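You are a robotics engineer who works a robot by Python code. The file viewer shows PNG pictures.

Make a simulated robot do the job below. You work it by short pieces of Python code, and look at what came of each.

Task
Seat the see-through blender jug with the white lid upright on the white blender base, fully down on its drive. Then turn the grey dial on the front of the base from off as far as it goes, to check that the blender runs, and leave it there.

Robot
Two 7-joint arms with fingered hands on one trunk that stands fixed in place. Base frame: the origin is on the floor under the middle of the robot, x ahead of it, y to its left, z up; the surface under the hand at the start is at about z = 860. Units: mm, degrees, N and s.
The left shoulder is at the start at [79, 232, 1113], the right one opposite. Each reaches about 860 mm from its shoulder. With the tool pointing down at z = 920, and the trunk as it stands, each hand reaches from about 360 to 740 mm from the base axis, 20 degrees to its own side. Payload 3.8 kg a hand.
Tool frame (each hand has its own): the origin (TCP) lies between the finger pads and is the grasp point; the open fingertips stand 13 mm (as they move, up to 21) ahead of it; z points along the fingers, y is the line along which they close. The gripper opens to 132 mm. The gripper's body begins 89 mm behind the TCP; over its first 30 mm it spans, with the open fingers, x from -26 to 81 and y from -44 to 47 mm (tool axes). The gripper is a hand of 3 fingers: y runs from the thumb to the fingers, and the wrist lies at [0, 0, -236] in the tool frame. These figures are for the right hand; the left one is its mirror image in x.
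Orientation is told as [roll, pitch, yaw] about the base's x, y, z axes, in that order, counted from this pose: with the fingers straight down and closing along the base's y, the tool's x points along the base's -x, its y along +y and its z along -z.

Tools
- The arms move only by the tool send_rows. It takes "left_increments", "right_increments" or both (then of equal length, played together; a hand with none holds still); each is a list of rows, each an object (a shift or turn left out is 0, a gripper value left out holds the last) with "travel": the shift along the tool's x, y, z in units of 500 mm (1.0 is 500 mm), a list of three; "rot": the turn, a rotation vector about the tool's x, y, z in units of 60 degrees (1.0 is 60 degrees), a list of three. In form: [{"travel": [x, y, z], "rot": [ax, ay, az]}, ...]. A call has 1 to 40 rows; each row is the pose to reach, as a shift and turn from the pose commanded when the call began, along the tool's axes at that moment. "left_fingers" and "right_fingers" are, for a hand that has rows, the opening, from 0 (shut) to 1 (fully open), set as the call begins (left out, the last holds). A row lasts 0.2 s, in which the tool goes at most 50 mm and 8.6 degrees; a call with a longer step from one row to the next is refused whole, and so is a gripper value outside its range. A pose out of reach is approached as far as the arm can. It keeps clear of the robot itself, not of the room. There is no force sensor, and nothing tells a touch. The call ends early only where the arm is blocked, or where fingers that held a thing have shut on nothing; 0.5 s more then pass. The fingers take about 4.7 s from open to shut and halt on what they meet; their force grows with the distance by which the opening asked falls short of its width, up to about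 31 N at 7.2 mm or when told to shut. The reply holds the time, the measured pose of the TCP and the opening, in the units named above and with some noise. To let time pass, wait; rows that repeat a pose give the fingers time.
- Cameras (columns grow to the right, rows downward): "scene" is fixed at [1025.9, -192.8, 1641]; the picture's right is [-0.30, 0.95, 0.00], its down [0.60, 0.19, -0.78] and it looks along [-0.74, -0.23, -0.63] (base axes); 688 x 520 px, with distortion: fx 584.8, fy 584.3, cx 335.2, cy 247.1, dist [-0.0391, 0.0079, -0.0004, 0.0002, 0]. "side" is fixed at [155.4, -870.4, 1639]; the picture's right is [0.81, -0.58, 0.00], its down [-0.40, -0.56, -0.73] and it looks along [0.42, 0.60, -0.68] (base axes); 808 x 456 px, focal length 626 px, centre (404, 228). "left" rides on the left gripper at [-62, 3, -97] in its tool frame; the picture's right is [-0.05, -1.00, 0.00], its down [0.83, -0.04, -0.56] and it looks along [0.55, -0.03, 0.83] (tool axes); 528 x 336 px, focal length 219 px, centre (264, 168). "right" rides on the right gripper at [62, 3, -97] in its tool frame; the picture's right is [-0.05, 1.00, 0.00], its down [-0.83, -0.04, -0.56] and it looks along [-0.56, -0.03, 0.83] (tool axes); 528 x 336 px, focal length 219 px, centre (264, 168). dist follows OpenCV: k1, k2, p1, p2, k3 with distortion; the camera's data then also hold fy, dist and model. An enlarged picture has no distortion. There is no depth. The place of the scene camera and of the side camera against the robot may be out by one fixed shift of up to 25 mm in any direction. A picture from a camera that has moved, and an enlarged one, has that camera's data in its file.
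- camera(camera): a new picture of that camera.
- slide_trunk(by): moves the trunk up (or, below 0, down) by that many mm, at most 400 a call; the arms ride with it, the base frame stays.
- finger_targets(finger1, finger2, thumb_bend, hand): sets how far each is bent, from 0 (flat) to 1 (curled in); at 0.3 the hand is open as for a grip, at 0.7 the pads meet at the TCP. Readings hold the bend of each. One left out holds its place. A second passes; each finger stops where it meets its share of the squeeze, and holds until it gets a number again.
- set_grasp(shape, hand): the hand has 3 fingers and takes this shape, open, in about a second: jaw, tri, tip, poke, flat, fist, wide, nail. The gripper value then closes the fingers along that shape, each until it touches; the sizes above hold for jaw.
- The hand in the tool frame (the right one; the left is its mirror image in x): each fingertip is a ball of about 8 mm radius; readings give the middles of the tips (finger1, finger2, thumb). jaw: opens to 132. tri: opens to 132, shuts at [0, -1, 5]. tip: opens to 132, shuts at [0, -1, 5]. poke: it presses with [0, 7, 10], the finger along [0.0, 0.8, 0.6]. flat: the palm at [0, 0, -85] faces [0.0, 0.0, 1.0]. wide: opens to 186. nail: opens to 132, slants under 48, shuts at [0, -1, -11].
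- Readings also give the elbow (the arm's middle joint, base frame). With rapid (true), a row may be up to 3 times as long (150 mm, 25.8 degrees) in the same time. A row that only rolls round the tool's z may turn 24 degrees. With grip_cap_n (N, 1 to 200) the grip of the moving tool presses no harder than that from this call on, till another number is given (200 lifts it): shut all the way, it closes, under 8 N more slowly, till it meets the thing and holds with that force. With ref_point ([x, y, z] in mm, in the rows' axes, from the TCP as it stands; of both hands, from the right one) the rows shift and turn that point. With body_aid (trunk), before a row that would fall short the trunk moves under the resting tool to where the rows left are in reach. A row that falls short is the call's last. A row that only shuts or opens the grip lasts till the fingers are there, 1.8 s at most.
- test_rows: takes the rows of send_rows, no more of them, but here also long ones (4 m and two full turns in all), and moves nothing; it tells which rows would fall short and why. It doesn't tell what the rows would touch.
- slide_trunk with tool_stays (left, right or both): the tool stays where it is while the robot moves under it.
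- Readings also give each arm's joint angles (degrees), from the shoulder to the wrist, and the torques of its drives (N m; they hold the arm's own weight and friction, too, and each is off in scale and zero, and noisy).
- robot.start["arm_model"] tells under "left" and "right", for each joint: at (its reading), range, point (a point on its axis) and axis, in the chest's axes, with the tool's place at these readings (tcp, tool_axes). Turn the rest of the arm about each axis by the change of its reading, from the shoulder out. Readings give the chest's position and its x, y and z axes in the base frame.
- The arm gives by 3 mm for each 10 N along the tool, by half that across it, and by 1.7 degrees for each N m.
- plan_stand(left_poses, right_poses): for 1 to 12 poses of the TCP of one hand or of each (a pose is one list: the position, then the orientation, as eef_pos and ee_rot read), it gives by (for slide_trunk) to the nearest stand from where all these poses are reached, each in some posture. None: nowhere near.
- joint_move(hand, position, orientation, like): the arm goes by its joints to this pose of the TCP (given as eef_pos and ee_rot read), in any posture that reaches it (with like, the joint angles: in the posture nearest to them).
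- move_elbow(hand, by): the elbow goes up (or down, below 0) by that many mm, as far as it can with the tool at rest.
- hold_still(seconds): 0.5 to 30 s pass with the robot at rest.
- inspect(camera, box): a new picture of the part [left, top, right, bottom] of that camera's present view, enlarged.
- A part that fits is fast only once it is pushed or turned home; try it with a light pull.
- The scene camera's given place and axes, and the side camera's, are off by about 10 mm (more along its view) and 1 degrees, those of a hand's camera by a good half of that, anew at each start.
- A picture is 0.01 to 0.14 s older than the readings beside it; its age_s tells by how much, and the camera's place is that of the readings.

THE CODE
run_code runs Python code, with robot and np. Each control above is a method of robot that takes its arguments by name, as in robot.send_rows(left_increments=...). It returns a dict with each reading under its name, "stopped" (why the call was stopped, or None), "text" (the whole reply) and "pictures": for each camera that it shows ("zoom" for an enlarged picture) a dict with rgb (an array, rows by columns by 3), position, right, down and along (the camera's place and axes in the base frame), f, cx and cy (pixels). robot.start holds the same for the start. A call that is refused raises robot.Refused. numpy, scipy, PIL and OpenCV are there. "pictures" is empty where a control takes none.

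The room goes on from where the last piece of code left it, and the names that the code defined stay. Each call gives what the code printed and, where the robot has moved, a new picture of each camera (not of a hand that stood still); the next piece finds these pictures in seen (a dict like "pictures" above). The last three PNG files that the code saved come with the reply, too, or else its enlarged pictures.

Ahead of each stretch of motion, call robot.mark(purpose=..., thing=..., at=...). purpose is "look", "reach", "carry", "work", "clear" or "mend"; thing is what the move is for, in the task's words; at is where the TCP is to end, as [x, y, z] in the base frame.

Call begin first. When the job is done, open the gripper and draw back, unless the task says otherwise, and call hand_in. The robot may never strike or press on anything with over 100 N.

Request:
begin()

```text
The code runs in /workdir/runs/start0.
clock: 0.0
left_eef_pos: [302.8, -22.6, 1185.2]
left_ee_rot: [0.0, 0.0, 0.0]
left_opening: 131.9
left_shape: jaw
left_bend: [0.3, 0.3, 0.3]
left_fingertips: [[-11.7, 74.2, 4.9], [12.2, 74.2, 4.9], [0.4, -75.5, 3.4]]
left_joint angles: [145.3, 39.3, -55.8, 96.3, -51.4, 110.6, 13.2]
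left_joint torques: [11.2, 3.99, 4.52, -2.98, -0.11, -0.05, 0.04]
left_elbow: [342.3, 247.0, 1301.3]
right_eef_pos: [342.3, -421.7, 1285.9]
right_ee_rot: [0.0, 0.0, 0.1]
right_opening: 131.7
right_shape: jaw
right_bend: [0.3, 0.3, 0.3]
right_fingertips: [[12.0, 73.9, 5.6], [-12.0, 74.0, 4.9], [-0.6, -75.5, 4.5]]
right_joint angles: [168.0, 18.7, 88.4, 77.5, 40.0, 115.2, 13.3]
right_joint torques: [10.93, -0.51, -4.05, -3.71, 0.01, -0.07, -0.07]
right_elbow: [263.6, -172.0, 1374.3]
trunk travel left (down, up): [-394.0, 88.0]
chest position: [37.2, -0.1, 1094.0]
chest axes: [[0.909, 0.0002, -0.4168], [-0.0002, 1.0, 0.0], [0.4168, 0.0001, 0.909]]
at 0 s; pictures: scene, right, left, side
```

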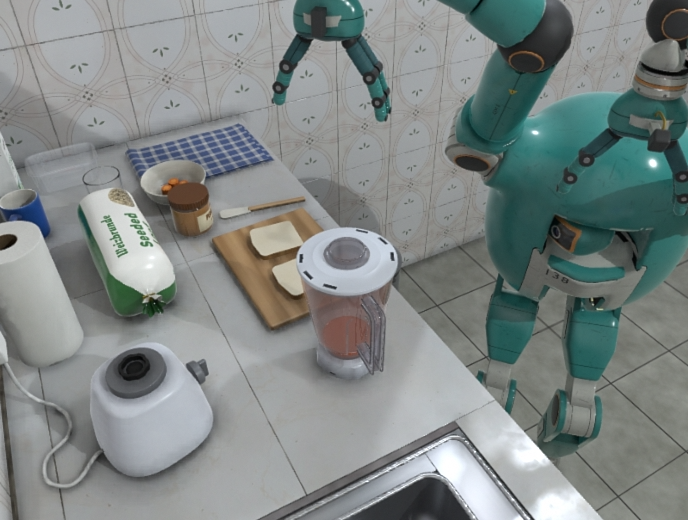

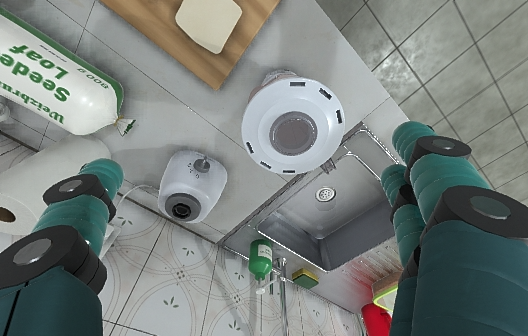

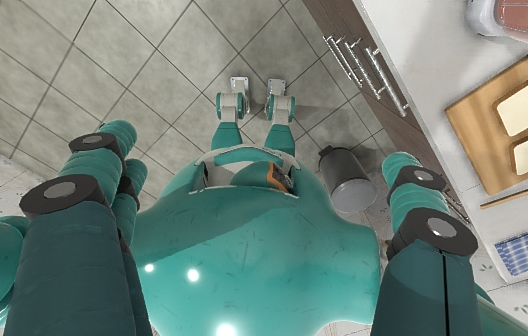

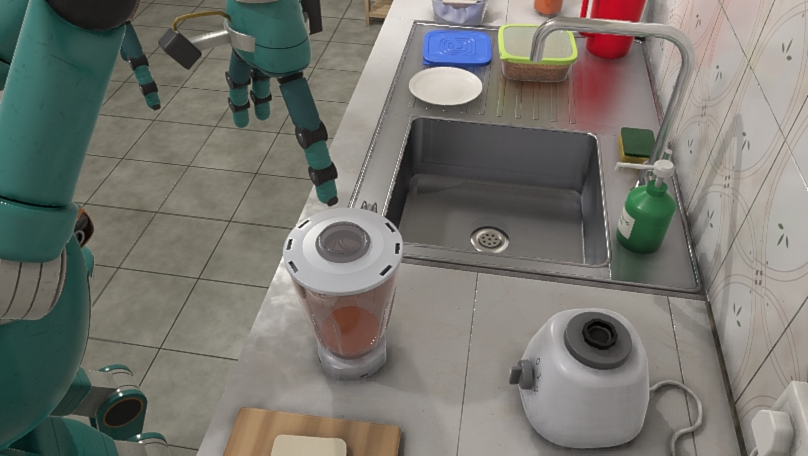

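```python
from PIL import Image
import json
print(robot.start.keys())
print(robot.start['arm_model'])
for k,p in robot.start['pictures'].items():
    print(k,{a:(b if a!='rgb' else b.shape) for a,b in p.items()})
Z={}
def zoom(cam,box,name):
    r=robot.inspect(camera=cam,box=box)
    p=r['pictures']['zoom']; Z[name]=p
    Image.fromarray(p['rgb']).save(name+'.png')
    print(name,{a:(b if a!='rgb' else b.shape) for a,b in p.items()})
    return p
zoom('scene',[270,215,430,395],'sc_jug')
zoom('scene',[75,325,235,485],'sc_base')
zoom('side',[260,195,430,395],'si_jug')
```

```text
dict_keys(['stopped', 'text', 'clock', 'left_eef_pos', 'left_ee_rot', 'left_opening', 'left_shape', 'left_bend', 'left_fingertips', 'left_joint angles', 'left_joint torques', 'left_elbow', 'right_eef_pos', 'right_ee_rot', 'right_opening', 'right_shape', 'right_bend', 'right_fingertips', 'right_joint angles', 'right_joint torques', 'right_elbow', 'trunk travel left (down, up)', 'chest position', 'chest axes', 'pictures', 'arm_model'])
{'left': {'at': [145.28, 39.33, -55.82, 96.28, -51.37, 110.56, 13.17], 'range': [[-66.0, 170.0], [-23.0, 147.0], [-147.0, 147.0], [2.0, 144.0], [-164.0, 164.0], [-115.0, 115.0], [-172.0, 172.0]], 'point': [[20.0, 173.9, 0.0], [31.6, 231.9, 35.5], [82.6, 245.0, 116.6], [193.3, 248.8, 315.5], [175.5, 163.0, 363.1], [106.7, -21.5, 409.8], [129.6, -21.5, 359.8]], 'axis': [[0.0, -0.9553, -0.2955], [-0.8219, -0.1683, 0.5442], [-0.5276, -0.1351, -0.8387], [0.8006, -0.4093, -0.4377], [0.3401, 0.9117, -0.2304], [0.8852, -0.2276, 0.4058], [-0.4167, 0.0, 0.909]], 'slides': [False, False, False, False, False, False, False], 'tcp': [205.2, -21.5, 194.9], 'tool_axes': [[-0.909, -0.0002, -0.4167], [-0.0002, 1.0, -0.0001], [0.4167, 0.0, -0.909]]}, 'right': {'at': [168.01, 18.71, 88.36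, 77.51, 39.96, 115.16, 13.32], 'range': [[-66.0, 170.0], [-23.0, 147.0], [-147.0, 147.0], [2.0, 144.0], [-164.0, 164.0], [-115.0, 115.0], [-172.0, 172.0]], 'point': [[20.0, -173.9, 0.0], [24.2, -231.0, 38.5], [44.3, -205.5, 129.7], [90.2, -174.4, 350.4], [97.5, -244.5, 420.9], [100.0, -422.8, 516.8], [123.0, -422.8, 466.8]], 'axis': [[0.0, -0.9553, 0.2955], [0.9782, -0.0614, -0.1984], [0.2076, 0.2636, 0.942], [0.9776, -0.0889, -0.1906], [0.0122, -0.8808, 0.4734], [0.8842, 0.2306, 0.4063], [0.4175, 0.0001, -0.9087]], 'slides': [False, False, False, False, False, False, False], 'tcp': [198.7, -422.8, 302.0], 'tool_axes': [[-0.9087, -0.0002, -0.4175], [-0.0002, 1.0, 0.0], [0.4175, 0.0001, -0.9087]]}}
scene {'position': array([1025.9, -192.8, 1641. ]), 'right': array([-0.2968,  0.9549,  0.    ]), 'down': array([ 0.6033,  0.1875, -0.7752]), 'along': array([-0.7403, -0.2301, -0.6317]), 'f': 584.8, 'cx': 335.2, 'cy': 247.1, 'fy': 584.3, 'dist': array([-0.0391,  0.0079, -0.0004,  0.0002,  0.    ]), 'model': 'radial', 'age_s': 0.101, 'rgb': (520, 688, 3)}
right {'position': array([ 280.1, -419.5, 1384. ]), 'right': array([0.052 , 0.9987, 0.    ]), 'down': array([ 0.83  , -0.0433,  0.5561]), 'along': array([ 0.5554, -0.0289, -0.8311]), 'f': 219.2, 'cx': 264.0, 'cy': 168.0, 'age_s': 0.047, 'rgb': (336, 528, 3)}
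left {'position': array([ 365.3,  -17.2, 1283.3]), 'right': array([ 0.0521, -0.9986,  0.0014]), 'down': array([-0.831 , -0.0426,  0.5546]), 'along': array([-0.5537, -0.03  , -0.8322]), 'f': 219.2, 'cx': 264.0, 'cy': 168.0, 'age_s': 0.034, 'rgb': (336, 528, 3)}
side {'position': array([ 155.4, -870.4, 1639. ]), 'right': array([ 0.8147, -0.5799,  0.    ]), 'down': array([-0.3959, -0.5562, -0.7306]), 'along': array([ 0.4237,  0.5952, -0.6828]), 'f': 626.4, 'cx': 404.0, 'cy': 228.0, 'age_s': 0.104, 'rgb': (456, 808, 3)}
sc_jug {'position': array([1025.9, -192.8, 1641. ]), 'right': array([-0.2968,  0.9549,  0.    ]), 'down': array([ 0.6033,  0.1875, -0.7752]), 'along': array([-0.7403, -0.2301, -0.6317]), 'f': 1669.7, 'cx': 301.5, 'cy': 91.6, 'age_s': 0.101, 'rgb': (516, 688, 3)}
sc_base {'position': array([1025.9, -192.8, 1641. ]), 'right': array([-0.2968,  0.9549,  0.    ]), 'down': array([ 0.6033,  0.1875, -0.7752]), 'along': array([-0.7403, -0.2301, -0.6317]), 'f': 1846.1, 'cx': 919.1, 'cy': -246.8, 'age_s': 0.101, 'rgb': (516, 688, 3)}
si_jug {'position': array([ 155.4, -870.4, 1639. ]), 'right': array([ 0.8147, -0.5799,  0.    ]), 'down': array([-0.3959, -0.5562, -0.7306]), 'along': array([ 0.4237,  0.5952, -0.6828]), 'f': 1428.2, 'cx': 538.5, 'cy': 75.2, 'age_s': 0.104, 'rgb': (456, 808, 3)}
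at 0 s; pictures: sc_jug.png, sc_base.png, si_jug.png
```

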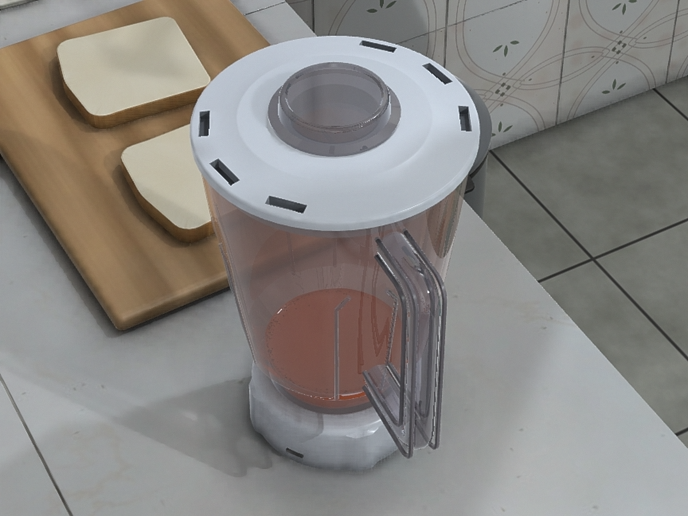

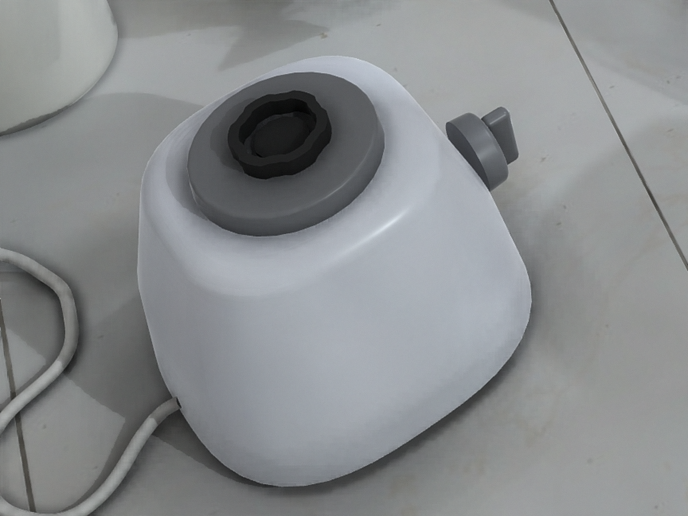

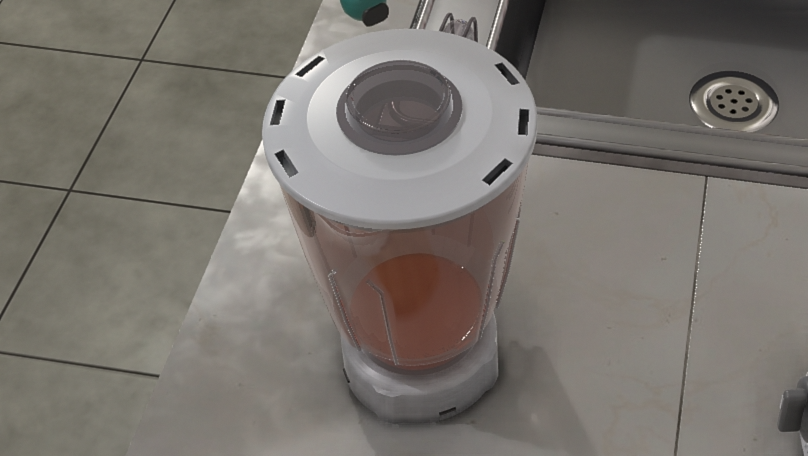

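```python
zoom('side',[495,295,665,455],'si_base')
zoom('right',[145,135,245,235],'r_base')
zoom('right',[230,60,360,190],'r_jug')
```

```text
si_base {'position': array([ 155.4, -870.4, 1639. ]), 'right': array([ 0.8147, -0.5799,  0.    ]), 'down': array([-0.3959, -0.5562, -0.7306]), 'along': array([ 0.4237,  0.5952, -0.6828]), 'f': 1785.3, 'cx': -97.6, 'cy': -190.9, 'age_s': 0.104, 'rgb': (456, 808, 3)}
r_base {'position': array([ 280.1, -419.5, 1384. ]), 'right': array([0.052 , 0.9987, 0.    ]), 'down': array([ 0.83  , -0.0433,  0.5561]), 'along': array([ 0.5554, -0.0289, -0.8311]), 'f': 736.6, 'cx': 495.8, 'cy': 110.9, 'age_s': 0.047, 'rgb': (336, 528, 3)}
r_jug {'position': array([ 280.1, -419.5, 1384. ]), 'right': array([0.052 , 0.9987, 0.    ]), 'down': array([ 0.83  , -0.0433,  0.5561]), 'along': array([ 0.5554, -0.0289, -0.8311]), 'f': 566.6, 'cx': 183.9, 'cy': 279.1, 'age_s': 0.047, 'rgb': (336, 528, 3)}
at 0 s; pictures: si_base.png, r_base.png, r_jug.png
```

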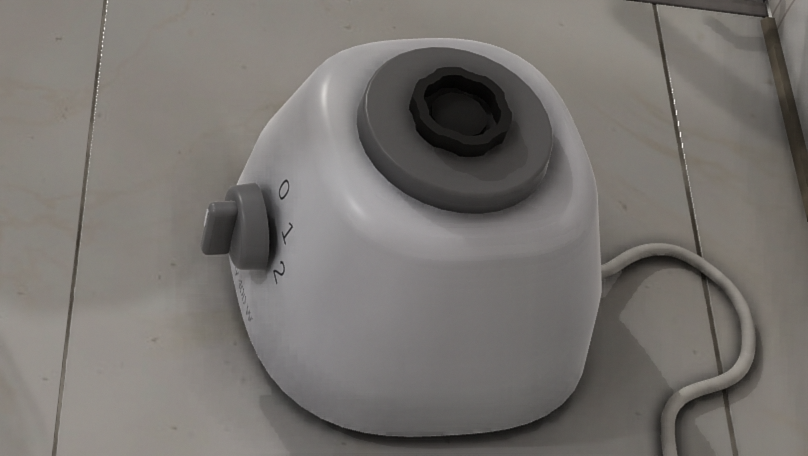

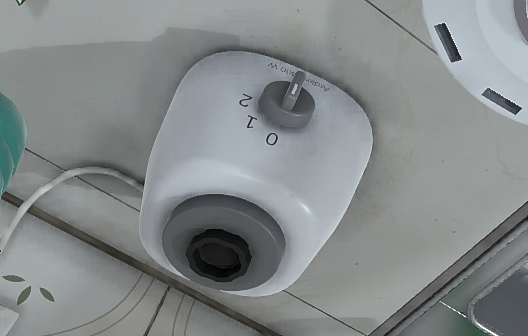

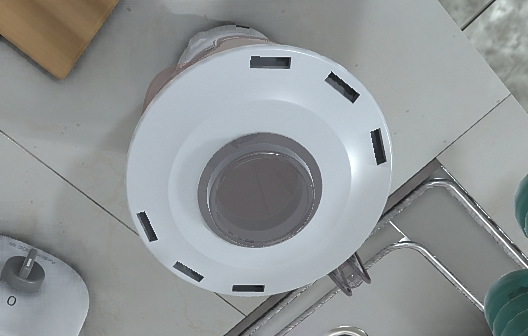

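```python
import cv2
from scipy.spatial.transform import Rotation as Rot
from scipy.optimize import least_squares
def ray(p,uv):
    u,v=uv
    fy=p.get('fy',p['f'])
    x=(u-p['cx'])/p['f']; y=(v-p['cy'])/fy
    if 'dist' in p:
        K=np.array([[p['f'],0,p['cx']],[0,fy,p['cy']],[0,0,1]])
        x,y=cv2.undistortPoints(np.array([[[u,v]]],float),K,np.array(p['dist']))[0,0]
    d=np.array(p['along'])+x*np.array(p['right'])+y*np.array(p['down'])
    return np.array(p['position'],float),d/np.linalg.norm(d)
def proj(p,X):
    X=np.atleast_2d(X)-np.array(p['position'])
    z=X@p['along']; x=X@p['right']/z; y=X@p['down']/z
    if 'dist' in p:
        k1,k2,p1,p2,k3=p['dist']; r2=x*x+y*y; s=1+k1*r2+k2*r2*r2+k3*r2**3
        x,y=x*s+2*p1*x*y+p2*(r2+2*x*x), y*s+p1*(r2+2*y*y)+2*p2*x*y
    return np.c_[p['cx']+p['f']*x,p['cy']+p.get('fy',p['f'])*y]
def tri(obs):
    A=np.zeros((3,3));b=np.zeros(3);rs=[]
    for p,uv in obs:
        o,d=ray(p,uv);M=np.eye(3)-np.outer(d,d);A+=M;b+=M@o;rs.append((o,M))
    X=np.linalg.solve(A,b)
    return X.round(1),[round(float(np.linalg.norm(M@(X-o))),1) for o,M in rs]
def onz(p,uv,z):
    o,d=ray(p,uv);return (o+d*(z-o[2])/d[2]).round(1)
print('drive',tri([(Z['sc_base'],(280,126)),(Z['si_base'],(461,103)),(Z['r_base'],(218,257))]))
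print('cap',tri([(Z['sc_jug'],(334,95)),(Z['si_jug'],(398,96)),(Z['r_jug'],(261,199))]))
print('dial tip top',tri([(Z['sc_base'],(502,109)),(Z['si_base'],(210,204)),(Z['r_base'],(288,106))]))
sl_sc=[(204,124),(224,172),(286,204),(464,118),(437,73),(378,46)]
sl_si=[(497,171),(523,121),(506,73),(310,66),(277,112),(286,163)]
sl_r=[(147,226),(188,271),(248,289),(378,146),(342,87),(270,62)]
for a,b,c in zip(sl_sc,sl_si,sl_r):
    print(tri([(Z['sc_jug'],a),(Z['si_jug'],b),(Z['r_jug'],c)]),tri([(Z['sc_jug'],a),(Z['si_jug'],b)]))
```

```text
drive (array([ 623.2, -617.5, 1023.6]), [13.6, 6.4, 8.3])
cap (array([ 410.4, -378.3, 1113.2]), [10.7, 3.3, 7.8])
dial tip top (array([ 541.6, -565.5,  960.2]), [14.6, 5.5, 12.7])
(array([ 431. , -440.9, 1097.2]), [11.2, 3.6, 8.2]) (array([ 430.6, -435.7, 1094.1]), [6.8, 6.8])
(array([ 462.8, -419. , 1097.5]), [11.1, 3.5, 8.1]) (array([ 462.5, -413.8, 1094.8]), [6.8, 6.8])
(array([ 477.1, -382.8, 1098.1]), [11.2, 3.4, 8.3]) (array([ 476.3, -377.7, 1095.6]), [6.8, 6.8])
(array([ 391.1, -314.9, 1096.9]), [10.3, 2.4, 8.2]) (array([ 390.2, -309.9, 1096.5]), [6.1, 6.1])
(array([ 359. , -336.8, 1096.7]), [10.4, 2.2, 8.4]) (array([ 357.9, -331.6, 1095.9]), [6.0, 6.0])
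(array([ 345. , -372.9, 1096.6]), [10.8, 2.5, 8.6]) (array([ 343.9, -367.5, 1095.1]), [6.2, 6.2])
at 0 s; pictures: none, as the robot has not moved
```

```python
def zoom(cam,box,name,save=True):
    r=robot.inspect(camera=cam,box=box)
    p=r['pictures']['zoom']; Z[name]=p; p['cam']=cam
    if save: Image.fromarray(p['rgb']).save(name+'.png')
    return p
zoom('scene',[260,20,405,130],'sc_rh')
zoom('scene',[545,110,688,225],'sc_lh')
zoom('side',[110,50,380,215],'si_h')
S=robot.start
def Rof(rpy):
    return Rot.from_euler('xyz',rpy,degrees=True).as_matrix()@np.diag([-1,1,-1.])
for h in ['left','right']:
    T=np.array(S[h+'_eef_pos'])+np.array(S[h+'_fingertips'])@Rof(S[h+'_ee_rot']).T
    print(h,T)
    for n in ['sc_rh','sc_lh','si_h']: print(n,proj(Z[n],T).round(0).tolist())
    print('own',proj(S['pictures'][h],T).round(1).tolist())
```

```text
left [[ 314.5   51.6 1180.3]
 [ 290.6   51.6 1180.3]
 [ 302.4  -98.1 1181.8]]
sc_rh [[1939.0, 967.0], [1928.0, 918.0], [1386.0, 848.0]]
sc_lh [[595.0, 525.0], [584.0, 479.0], [69.0, 412.0]]
si_h [[89.0, 44.0], [44.0, 56.0], [162.0, 173.0]]
own [[123.8, 133.0], [136.5, 171.5], [403.3, 167.0]]
right [[ 330.17103851 -347.8210565  1280.3       ]
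 [ 354.17082742 -347.67916877 1281.        ]
 [ 343.03177138 -497.19883781 1281.4       ]]
sc_rh [[560.0, 471.0], [540.0, 506.0], [59.0, 417.0]]
sc_lh [[-717.0, 53.0], [-736.0, 87.0], [-1193.0, 2.0]]
si_h [[402.0, 223.0], [461.0, 200.0], [642.0, 427.0]]
own [[409.3, 130.4], [396.9, 169.9], [131.0, 165.4]]
at 0 s; pictures: sc_rh.png, sc_lh.png, si_h.png
```

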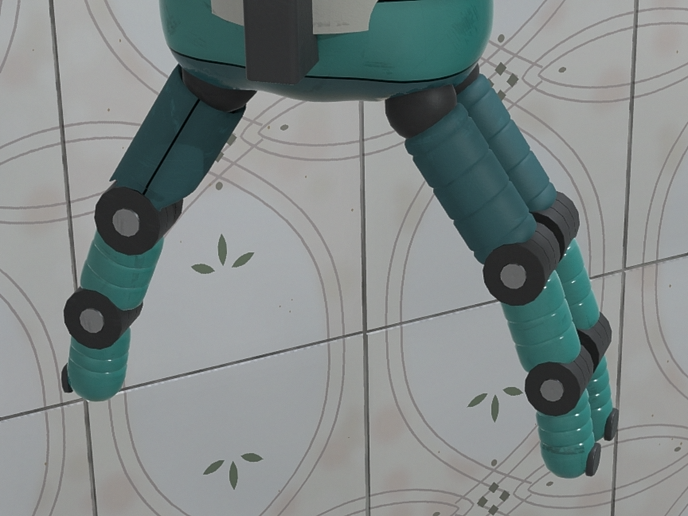

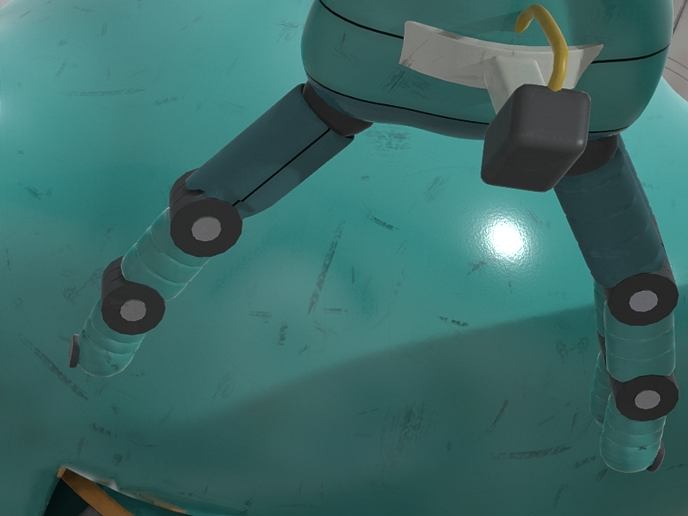

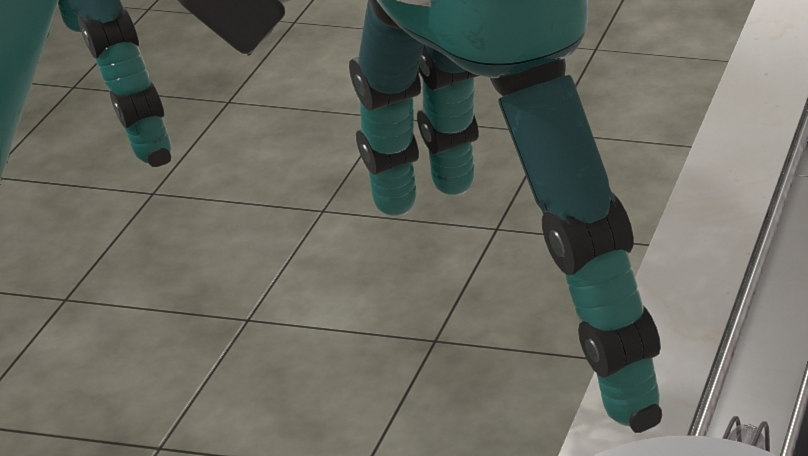

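```python
zoom('scene',[190,185,350,340],'sc_board')
zoom('side',[210,380,420,456],'si_board')
zoom('right',[90,0,300,140],'r_board')
```

```text
at 0 s; pictures: sc_board.png, si_board.png, r_board.png
```

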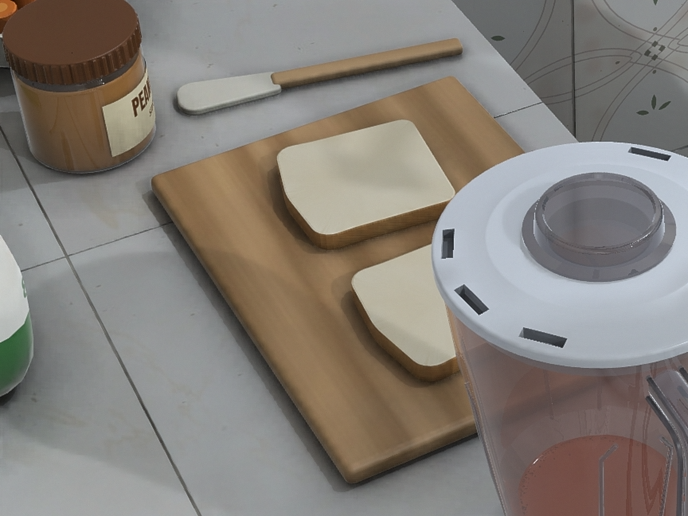

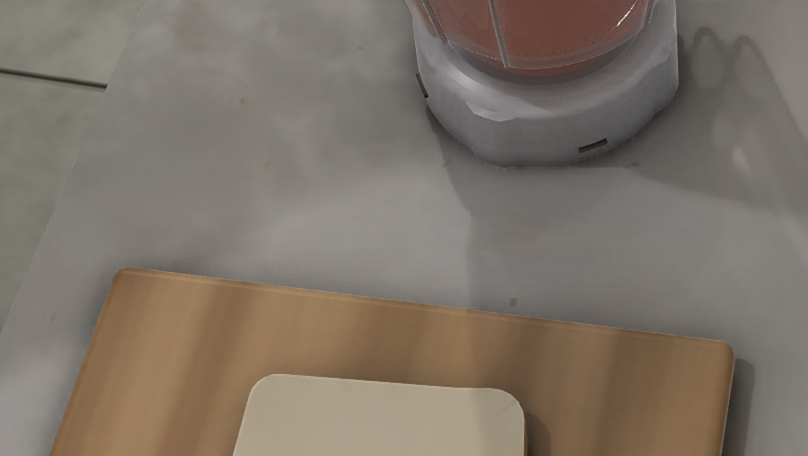

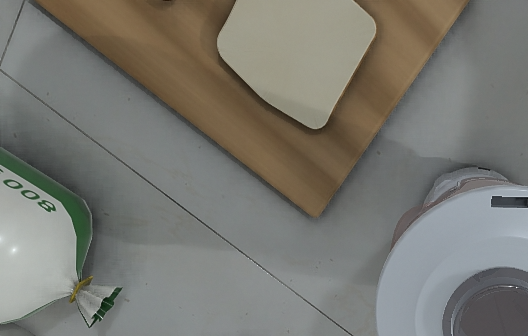

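```python
zoom('scene',[270,385,530,520],'sc_sink')
zoom('right',[200,100,410,280],'r_sink')
zoom('left',[420,0,528,215],'l_board')
```

```text
at 0 s; pictures: sc_sink.png, r_sink.png, l_board.png
```

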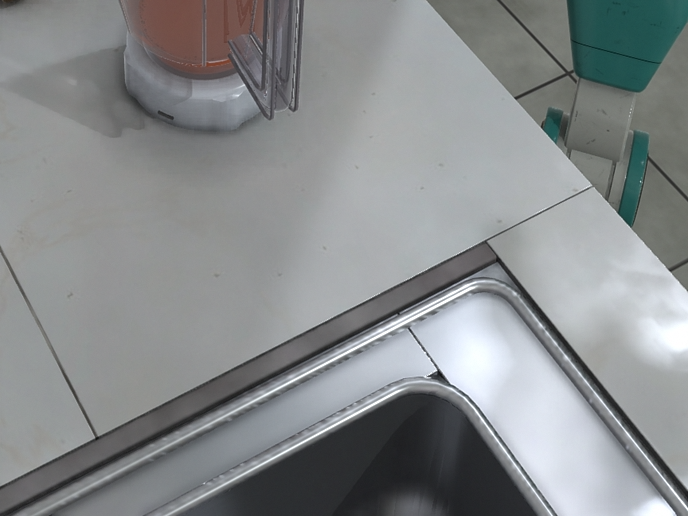

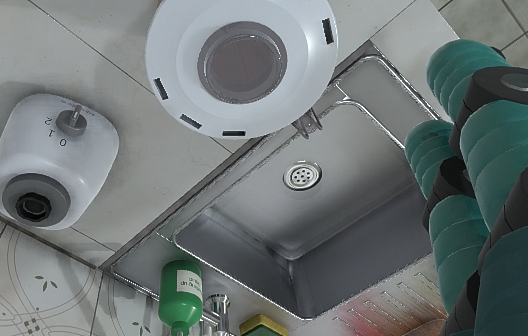

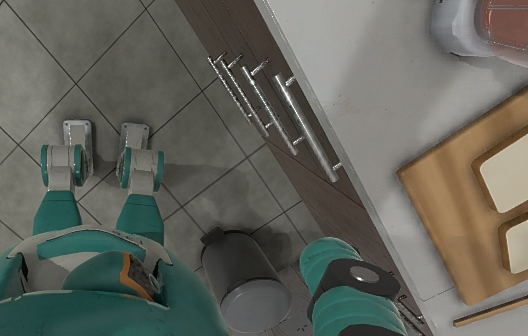

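```python
zoom('side',[400,110,740,310],'si_sink')
zoom('right',[370,105,480,215],'r_f')
zoom('right',[40,135,150,235],'r_t')
```

```text
at 0 s; pictures: si_sink.png, r_f.png, r_t.png
```

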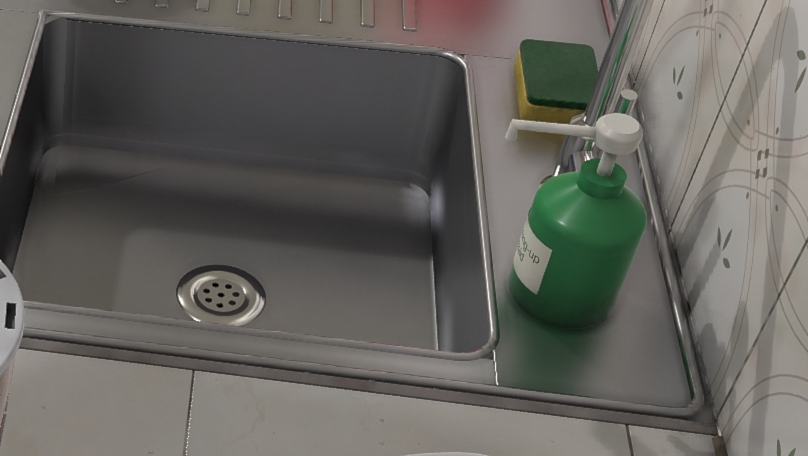

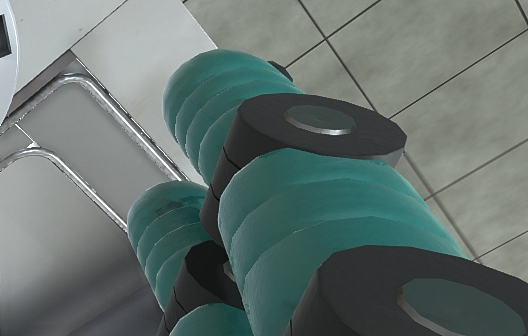

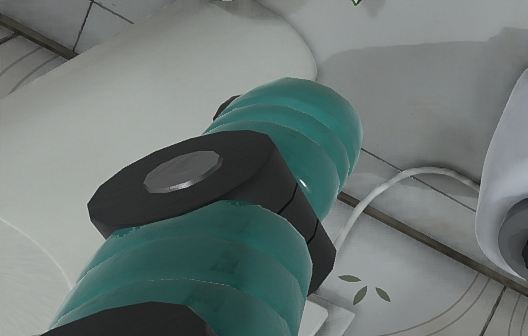

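```python
for n in ['sc_jug','sc_base']: Z[n]['cam']='scene'
for n in ['si_jug','si_base']: Z[n]['cam']='side'
for n in ['r_jug','r_base']: Z[n]['cam']='right'
for c in ['scene','side','right','left']:
    Z[c+'0']=dict(S['pictures'][c]); Z[c+'0']['cam']=c
CAMS=['scene','side','right','left']
corr={c:np.zeros(6) for c in CAMS}
def fix(p,cr=None,cam=None):
    cr=cr or corr
    c=cr[cam or p['cam']]
    M=np.c_[p['right'],p['down'],p['along']]
    M2=M@Rot.from_rotvec(np.radians(c[3:])).as_matrix()
    q=dict(p); q['position']=np.array(p['position'])+M@c[:3]; q['right'],q['down'],q['along']=M2.T
    return q
LM={}
for i,(a,b,c) in enumerate(zip(sl_sc,sl_si,sl_r)): LM['slot%d'%i]=[('sc_jug',a),('si_jug',b),('r_jug',c)]
LM['drive']=[('sc_base',(280,126)),('si_base',(461,104)),('r_base',(218,257))]
LM['b1']=[('sc_board',(350,474)),('si_board',(733,343)),('r_board',(317,218))]
LM['b2']=[('si_board',(120,269)),('l_board',(398,172))]
LM['b3']=[('sc_board',(452,76)),('l_board',(468,304))]
LM['c_seam1']=[('sc_sink',(97,437)),('si_sink',(193,370)),('r_sink',(232,154))]
LM['c_sinkc']=[('sc_sink',(487,241)),('r_f',(72,49))]
LM['c_cross']=[('sc_board',(67,256)),('r_board',(0,68))]
LM['drain']=[('si_sink',(220,295)),('r_sink',(302,176))]
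LM['c_edge']=[('sc_board',(543,102)),('l_board',(421,302))]
def tips(r,h): return np.array(r[h+'_eef_pos'])+np.array(r[h+'_fingertips'])@Rof(r[h+'_ee_rot']).T
TL,TR=tips(S,'left'),tips(S,'right')
KN=[('sc_rh',(97,377),TR[2]),('sc_rh',(566,454),TR[1]),('sc_rh',(587,418),TR[0]),
    ('sc_lh',(103,352),TL[2]),('sc_lh',(629,446),TL[0]),
    ('si_h',(152,147),TL[2]),('si_h',(395,194),TR[0]),('si_h',(453,174),TR[1]),('si_h',(631,399),TR[2]),
    ('r_t',(302,137),TR[2]),('r_f',(222,103),TR[0]),('r_f',(175,225),TR[1]),
    ('left0',(119,138),TL[0]),('left0',(132,173),TL[1]),('left0',(401,169),TL[2])]
def bundle():
    global corr
    names=list(LM)
    X0=[tri([(fix(Z[n]),uv) for n,uv in LM[k]])[0] for k in names]
    x0=np.r_[np.concatenate([corr[c] for c in CAMS]),860,np.ravel(X0)]
    def res(x,verbose=False):
        cr={c:x[6*i:6*i+6] for i,c in enumerate(CAMS)}
        zc=x[24]; P=x[25:].reshape(-1,3); out=[]
        F={}
        def f(n):
            if n not in F: F[n]=fix(Z[n],cr)
            return F[n]
        for k,X in zip(names,P):
            ee=[]
            for n,uv in LM[k]:
                p=f(n); d=(X-p['position'])@p['along']
                e=(proj(p,X)[0]-uv)*d/p['f']; out+=list(e/(0.5 if k.startswith('slot') else 1.0)); ee.append(e.round(1).tolist())
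            if k.startswith('c_'): out.append((X[2]-zc)/0.7)
            if verbose: print(k,X.round(1),ee)
        for n,uv,X in KN:
            p=f(n); d=(X-p['position'])@p['along']
            e=(proj(p,X)[0]-uv)*d/p['f']; out+=list(e/1.2)
            if verbose: print(n,e.round(1))
        zs=[X[2] for k,X in zip(names,P) if k.startswith('slot')]
        out+=list((np.array(zs)-np.mean(zs))/0.5)
        for c in CAMS:
            s=np.array([15,15,20,1,1,1]) if c in('scene','side') else np.array([5,5,8,.6,.6,.6])
            out+=list(cr[c]/s)
        out.append((zc-860)/5)
        return np.array(out)
    r=least_squares(res,x0,loss='soft_l1',f_scale=2)
    res(r.x,True)
    corr={c:r.x[6*i:6*i+6] for i,c in enumerate(CAMS)}
    print({c:v.round(2) for c,v in corr.items()},'zc',r.x[24])
    return dict(zip(names,r.x[25:].reshape(-1,3)))
PT=bundle()
```

```text
slot0 [ 435.7 -442.8 1081.2] [[-0.0, -0.1], [-0.0, 0.0], [0.1, 0.1]]
slot1 [ 467.8 -420.5 1081.2] [[0.0, -0.1], [0.0, 0.1], [0.1, 0.1]]
slot2 [ 482.  -383.9 1081.4] [[-0.1, 0.1], [0.3, -0.2], [0.1, -0.5]]
slot3 [ 394.5 -315.7 1081.2] [[0.2, -0.1], [-0.2, 0.1], [-0.1, 0.3]]
slot4 [ 362.2 -337.8 1081.2] [[0.1, -0.0], [-0.0, 0.0], [-0.0, 0.1]]
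slot5 [ 348.2 -374.3 1081.2] [[-0.2, 0.0], [-0.1, -0.0], [0.1, 0.0]]
drive [ 631.7 -622.2 1006.5] [[-0.1, 0.2], [-0.5, 0.1], [-0.2, 0.3]]
b1 [ 399.8 -524.1  872.6] [[-0.2, 0.2], [-0.3, -0.1], [-0.1, -0.0]]
b2 [ 241.4 -376.7  871.1] [[0.7, -0.1], [-0.2, 0.6]]
b3 [  40.4 -595.2  874.1] [[0.1, 0.5], [0.1, 0.5]]
c_seam1 [ 669.9 -363.8  861.5] [[-0.5, -0.1], [0.4, -0.1], [0.7, -0.6]]
c_sinkc [ 492.3 -184.8  861.4] [[0.4, -0.1], [-0.4, 0.1]]
c_cross [ 269.9 -765.9  861.6] [[-0.0, 0.6], [-0.1, -0.3]]
drain [ 858.1 -200.4  701.6] [[-0.1, 0.1], [0.0, 0.1]]
c_edge [  32.4 -533.   861.2] [[0.3, -1.3], [0.1, -0.9]]
sc_rh [-0.7  0.2]
sc_rh [ 1.5 -0. ]
sc_rh [1.  0.5]
sc_lh [-1.1 -1. ]
sc_lh [-0.1  0.9]
si_h [0.1 0.2]
si_h [-0.9  0.2]
si_h [ 0.  -0.9]
si_h [1.1 0.1]
r_t [-0.2 -0.4]
r_f [-0.5 -0.7]
r_f [0.5 0.6]
left0 [-0.1 -1.2]
left0 [0.1 0.7]
left0 [-0.   0.1]
{'scene': array([-1.87, 18.07, -8.27,  0.18, -0.76,  0.88]), 'side': array([ 0.37,  6.04,  8.27, -0.2 ,  0.11, -0.27]), 'right': array([ 6.63, -3.77, 10.53,  0.66, -0.08, -0.  ]), 'left': array([ 1.02, -1.92,  0.93, -0.28,  0.3 ,  0.11])} zc 861.416372015279
at 0 s; pictures: none, as the robot has not moved
```

```python
from PIL import ImageDraw
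def circ(c,r,n=90,ax=(0,0,1)):
    ax=np.array(ax,float); ax/=np.linalg.norm(ax)
    a=np.cross(ax,[1,0,0]) if abs(ax[2])>.9 else np.cross(ax,[0,0,1]); a/=np.linalg.norm(a); b=np.cross(ax,a)
    t=np.linspace(0,2*np.pi,n)[:,None]
    return np.array(c)+r*(np.cos(t)*a+np.sin(t)*b)
def overlay(p,curves,name,scale=2):
    im=Image.fromarray(p['rgb']).resize((p['rgb'].shape[1]*scale,p['rgb'].shape[0]*scale),Image.LANCZOS); d=ImageDraw.Draw(im)
    cols=['red','lime','blue','yellow','magenta','cyan']
    for i,c in enumerate(curves):
        uv=proj(p,c)*scale
        for u,v in uv: d.ellipse([u-1,v-1,u+1,v+1],fill=cols[i%6])
    im.save(name+'.png')
JC=np.array([415.1,-379.2])
def sil(p,uv,C):
    o,d=ray(p,uv); t=((C-o[:2])@d[:2])/(d[:2]@d[:2]); X=o+t*d
    return round(float(np.linalg.norm(X[:2]-C)),1),round(float(X[2]),1)
a=fix(Z['sc_jug']); b=fix(Z['si_jug'])
for uv in [(191,130),(480,128),(203,180),(226,270),(253,360),(249,400),(465,190),(447,262)]: print('sc',uv,sil(a,uv,JC))
for uv in [(262,130),(537,120),(285,200),(310,265),(340,335),(343,370),(524,185),(497,310),(498,360)]: print('si',uv,sil(b,uv,JC))
cs=[circ([*JC,1080],76),circ([*JC,861.4],55),circ([*JC,895],54),circ([*JC,1102],28)]
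overlay(a,cs,'o1');overlay(b,cs,'o2')
zoom('scene',[335,280,415,385],'sc_handle');
```

```text
sc (191, 130) (73.4, 1083.0)
sc (480, 128) (74.5, 1082.6)
sc (203, 180) (69.3, 1047.9)
sc (226, 270) (60.5, 979.7)
sc (253, 360) (48.5, 904.2)
sc (249, 400) (52.2, 869.9)
sc (465, 190) (68.7, 1039.0)
sc (447, 262) (61.1, 984.6)
si (262, 130) (73.4, 1090.0)
si (537, 120) (74.5, 1079.1)
si (285, 200) (67.9, 1032.3)
si (310, 265) (60.2, 972.1)
si (340, 335) (49.0, 899.1)
si (343, 370) (50.4, 862.5)
si (524, 185) (67.3, 1025.8)
si (497, 310) (50.1, 908.3)
si (498, 360) (50.0, 855.3)
at 0 s; pictures: o1.png, o2.png, sc_handle.png
```

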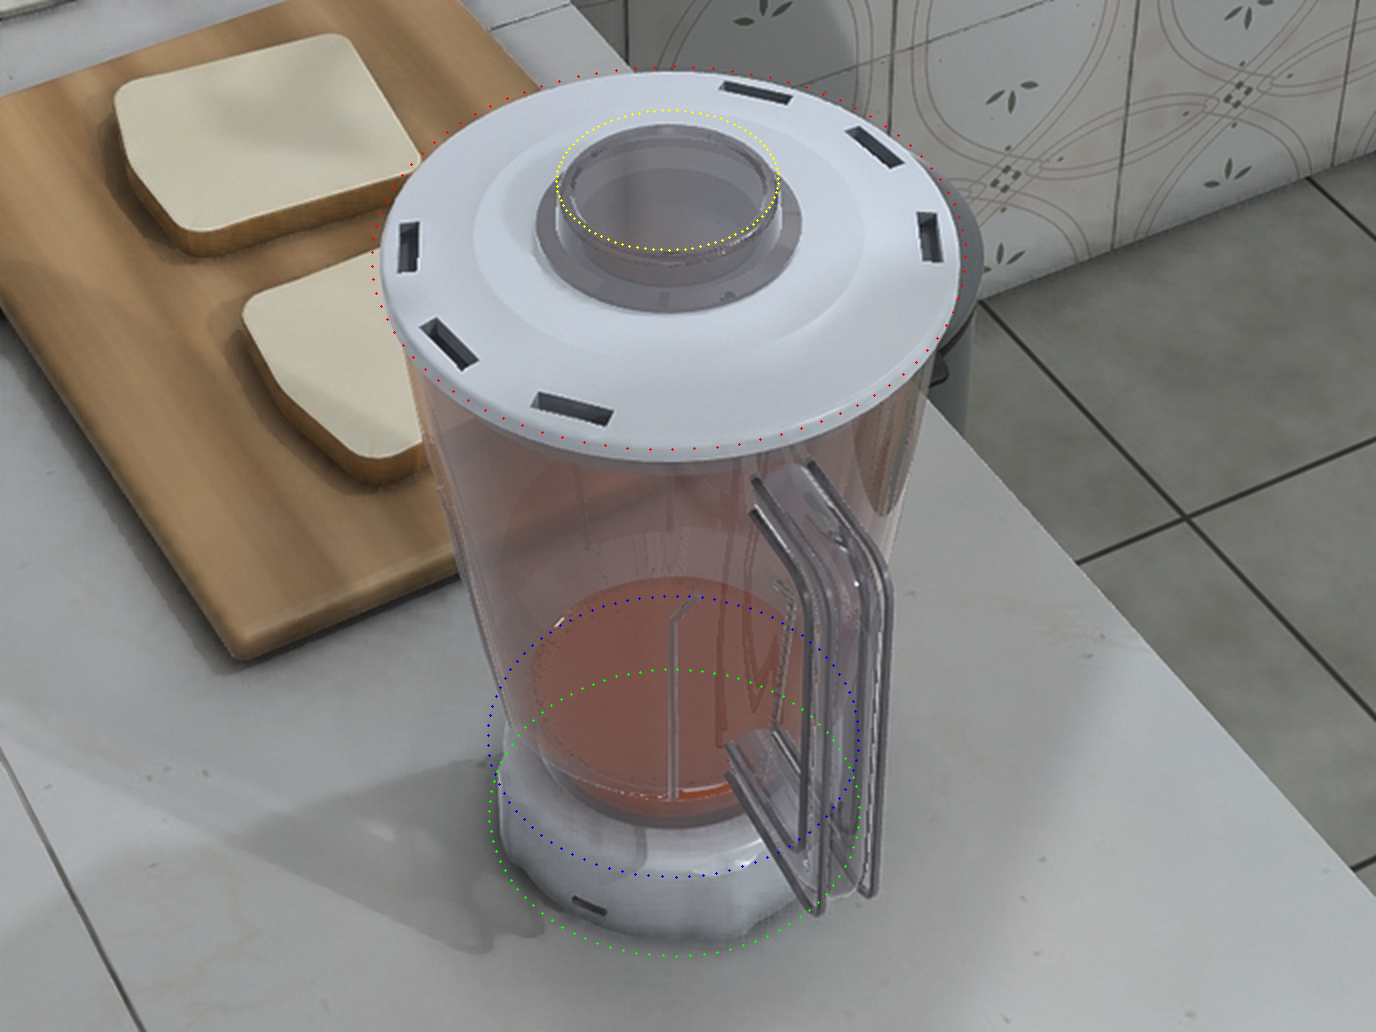

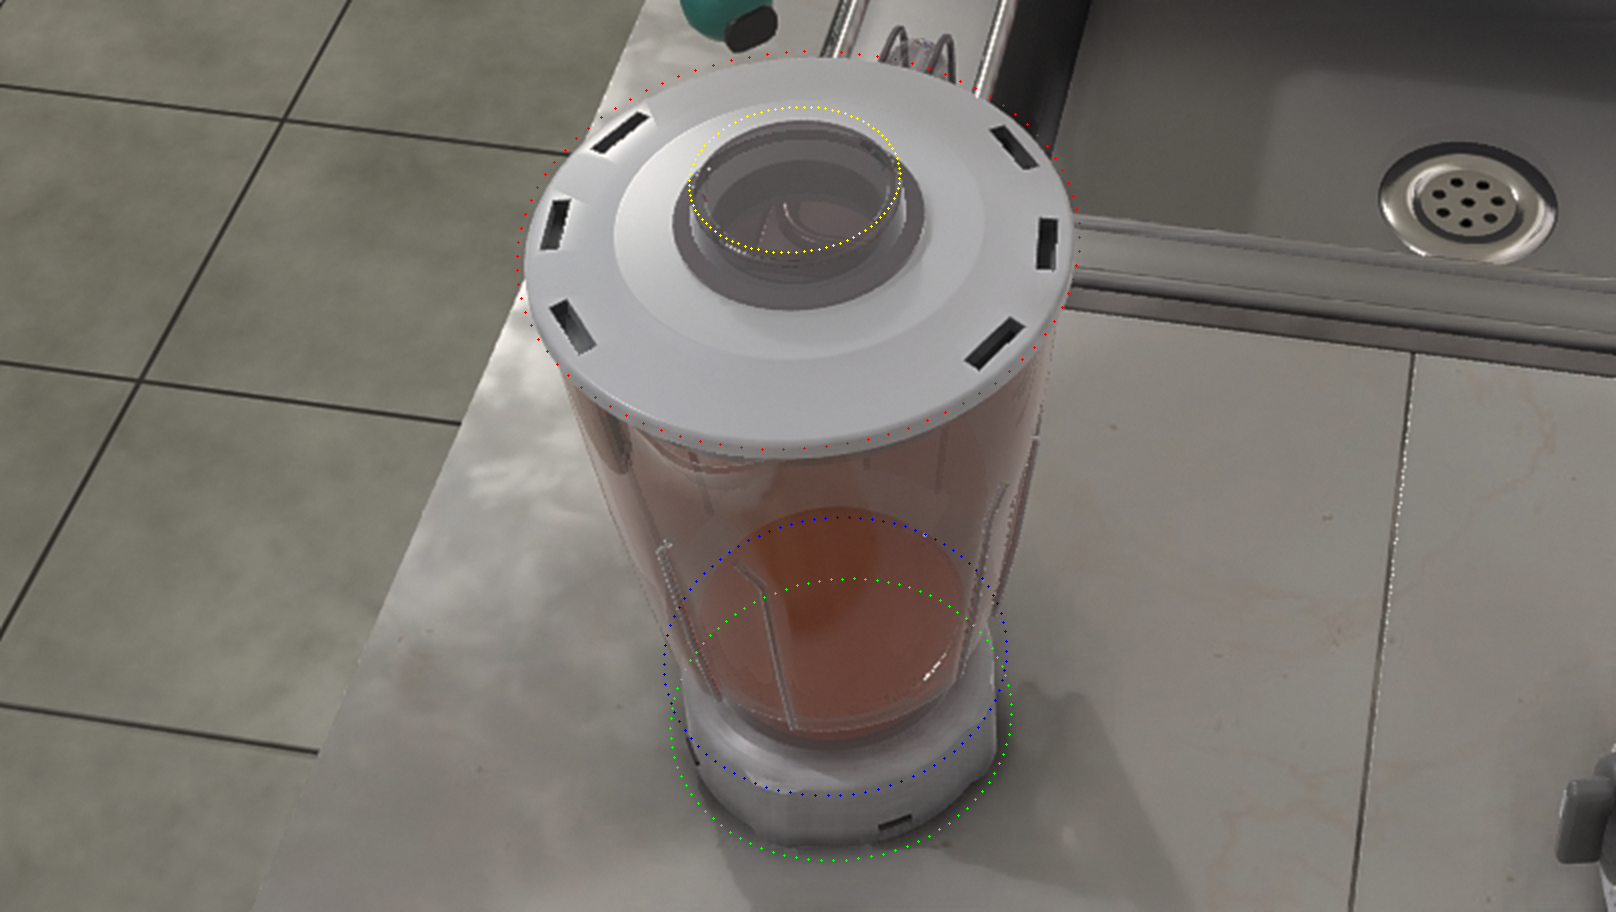

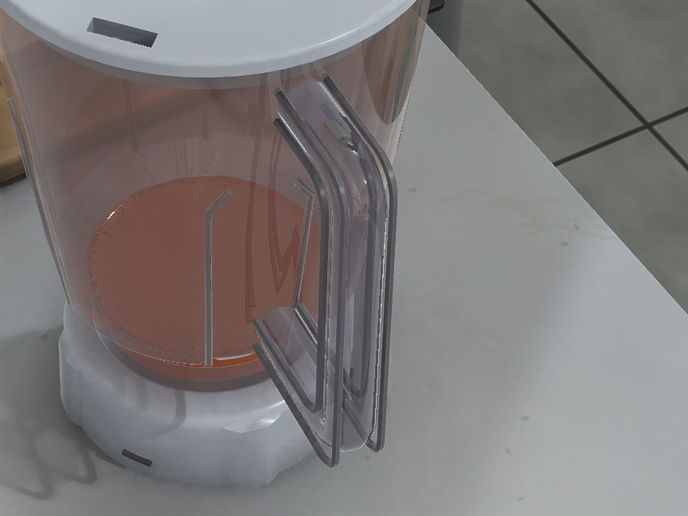

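```python
def onplane(p,uv,P0,n):
    o,d=ray(p,uv);n=np.array(n,float);return o+d*((np.array(P0)-o)@n)/(d@n)
a=fix(Z['sc_rh']); P0=np.array(S['right_eef_pos']); R0=Rof(S['right_ee_rot'])
for nm,uv,dx in [('t_base',(217,75),8),('t_pip',(126,221),13),('t_dip',(90,320),12),('t_tip',(97,377),0),('f_base',(420,102),12),('f_pip',(513,275),23),('f_dip',(551,390),22),('f_tip',(566,454),12)]:
    print(nm,(R0.T@(onplane(a,uv,P0+[dx,0,0],[1,0,0])-P0)).round(1))
s0=fix(Z['scene0']); d0=fix(Z['side0'])
for nm,uv in [('ctr end',(243,113)),('ctr end2',(100,150)),('edge',(495,400)),('jar',(192,228)),('bowl',(175,190)),('loaf end',(150,310)),('roll',(45,345)),('wall',(12,500))]: print(nm,onz(s0,uv,861.4))
for nm,uv in [('wall',(709,300)),('wall2',(745,450))]: print(nm,onz(d0,uv,861.4))
zoom('scene',[170,345,225,400],'sc_dial');zoom('side',[500,345,560,405],'si_dial');zoom('right',[180,145,222,187],'r_dial');
```

```text
t_base [ -8.  -28.6 -92.1]
t_pip [-12.9 -56.3 -50.6]
t_dip [-11.9 -70.4 -19.2]
t_tip [  0.1 -75.    4.5]
f_base [-12.1  29.9 -91.2]
f_pip [-23.1  58.9 -51. ]
f_dip [-22.1  70.  -18.7]
f_tip [-12.1  72.5   5. ]
ctr end [-388.6 -937.4  861.4]
ctr end2 [  -85.8 -1223.9   861.4]
edge [ 436.7 -130.3  861.4]
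jar [ 161.4 -811.5  861.4]
bowl [  35.3 -925.2  861.4]
loaf end [ 412.9 -765.6  861.4]
roll [ 543.9 -900.9  861.4]
wall [ 799.8 -755.1  861.4]
wall [ 933.6 -622.7  861.4]
wall2 [ 751.2 -805.   861.4]
at 0 s; pictures: sc_dial.png, si_dial.png, r_dial.png
```

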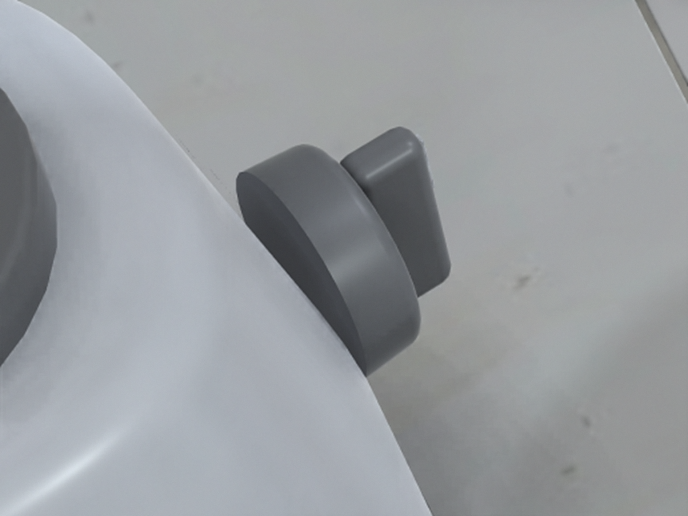

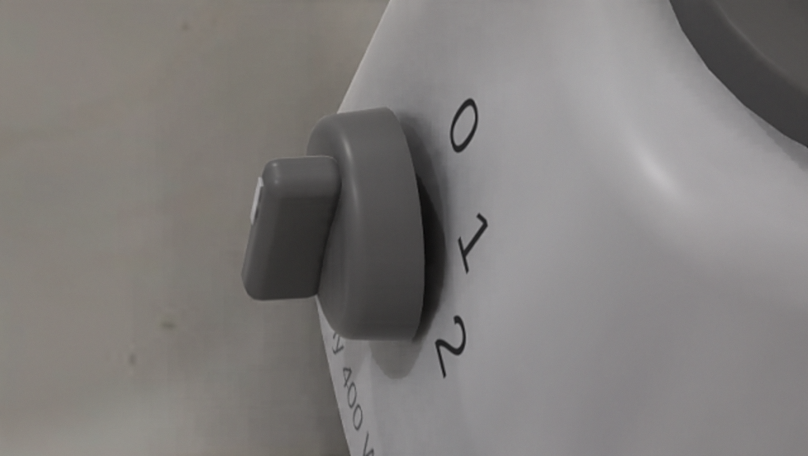

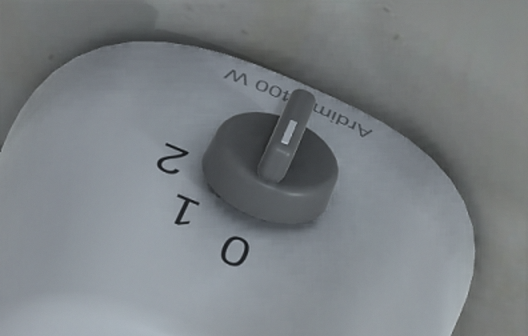

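```python
A_,B_,C_=fix(Z['sc_dial']),fix(Z['si_dial']),fix(Z['r_dial'])
for nm,o in [('0',[(B_,(464,125)),(C_,(235,251))]),('1',[(B_,(473,241)),(C_,(186,210))]),('2',[(B_,(451,345)),(C_,(173,158))]),('mark',[(B_,(256,199)),(C_,(290,133))]),
   ('fintop_out',[(A_,(405,133)),(B_,(272,165)),(C_,(283,153))]),('fintop_in',[(A_,(352,168)),(B_,(336,166)),(C_,(269,178))])]:
    print(nm,tri(o))
DC=np.array([631.7,-622.2])
def dialmodel(az,zd,r0,r1,r2,R=20,L=17,T=3.5):
    n=np.array([np.cos(np.radians(az)),np.sin(np.radians(az)),0]); s=np.cross([0,0,1],n); c=np.r_[DC,zd]
    box=[]
    for t in np.linspace(0,1,25):
        for sg in(-1,1):
            for sz in(-1,1): box.append(c+n*(r1+t*(r2-r1))+s*T*sg+np.array([0,0,L*sz]))
            for rr in (r1,r2): box.append(c+n*rr+s*T*sg+np.array([0,0,L*(2*t-1)]))
    return [circ(c+n*r0,R,ax=n),circ(c+n*r1,R,ax=n),np.array(box)]
m=dialmodel(148,926,76,89,103)
overlay(A_,m,'o1',1);overlay(B_,m,'o2',1);overlay(C_,m,'o3',2)
```

```text
0 (array([ 573.6, -586.6,  950. ]), [0.6, 0.6])
1 (array([ 563.4, -601. ,  942.2]), [0.7, 0.7])
2 (array([ 555.2, -607.5,  926.1]), [0.6, 0.6])
mark (array([ 545.4, -568.9,  930.7]), [0.6, 0.6])
fintop_out (array([ 547.2, -569.4,  939.6]), [0.3, 0.5, 0.4])
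fintop_in (array([ 556. , -575.3,  938.9]), [0.2, 0.2, 0.3])
at 0 s; pictures: o1.png, o2.png, o3.png
```

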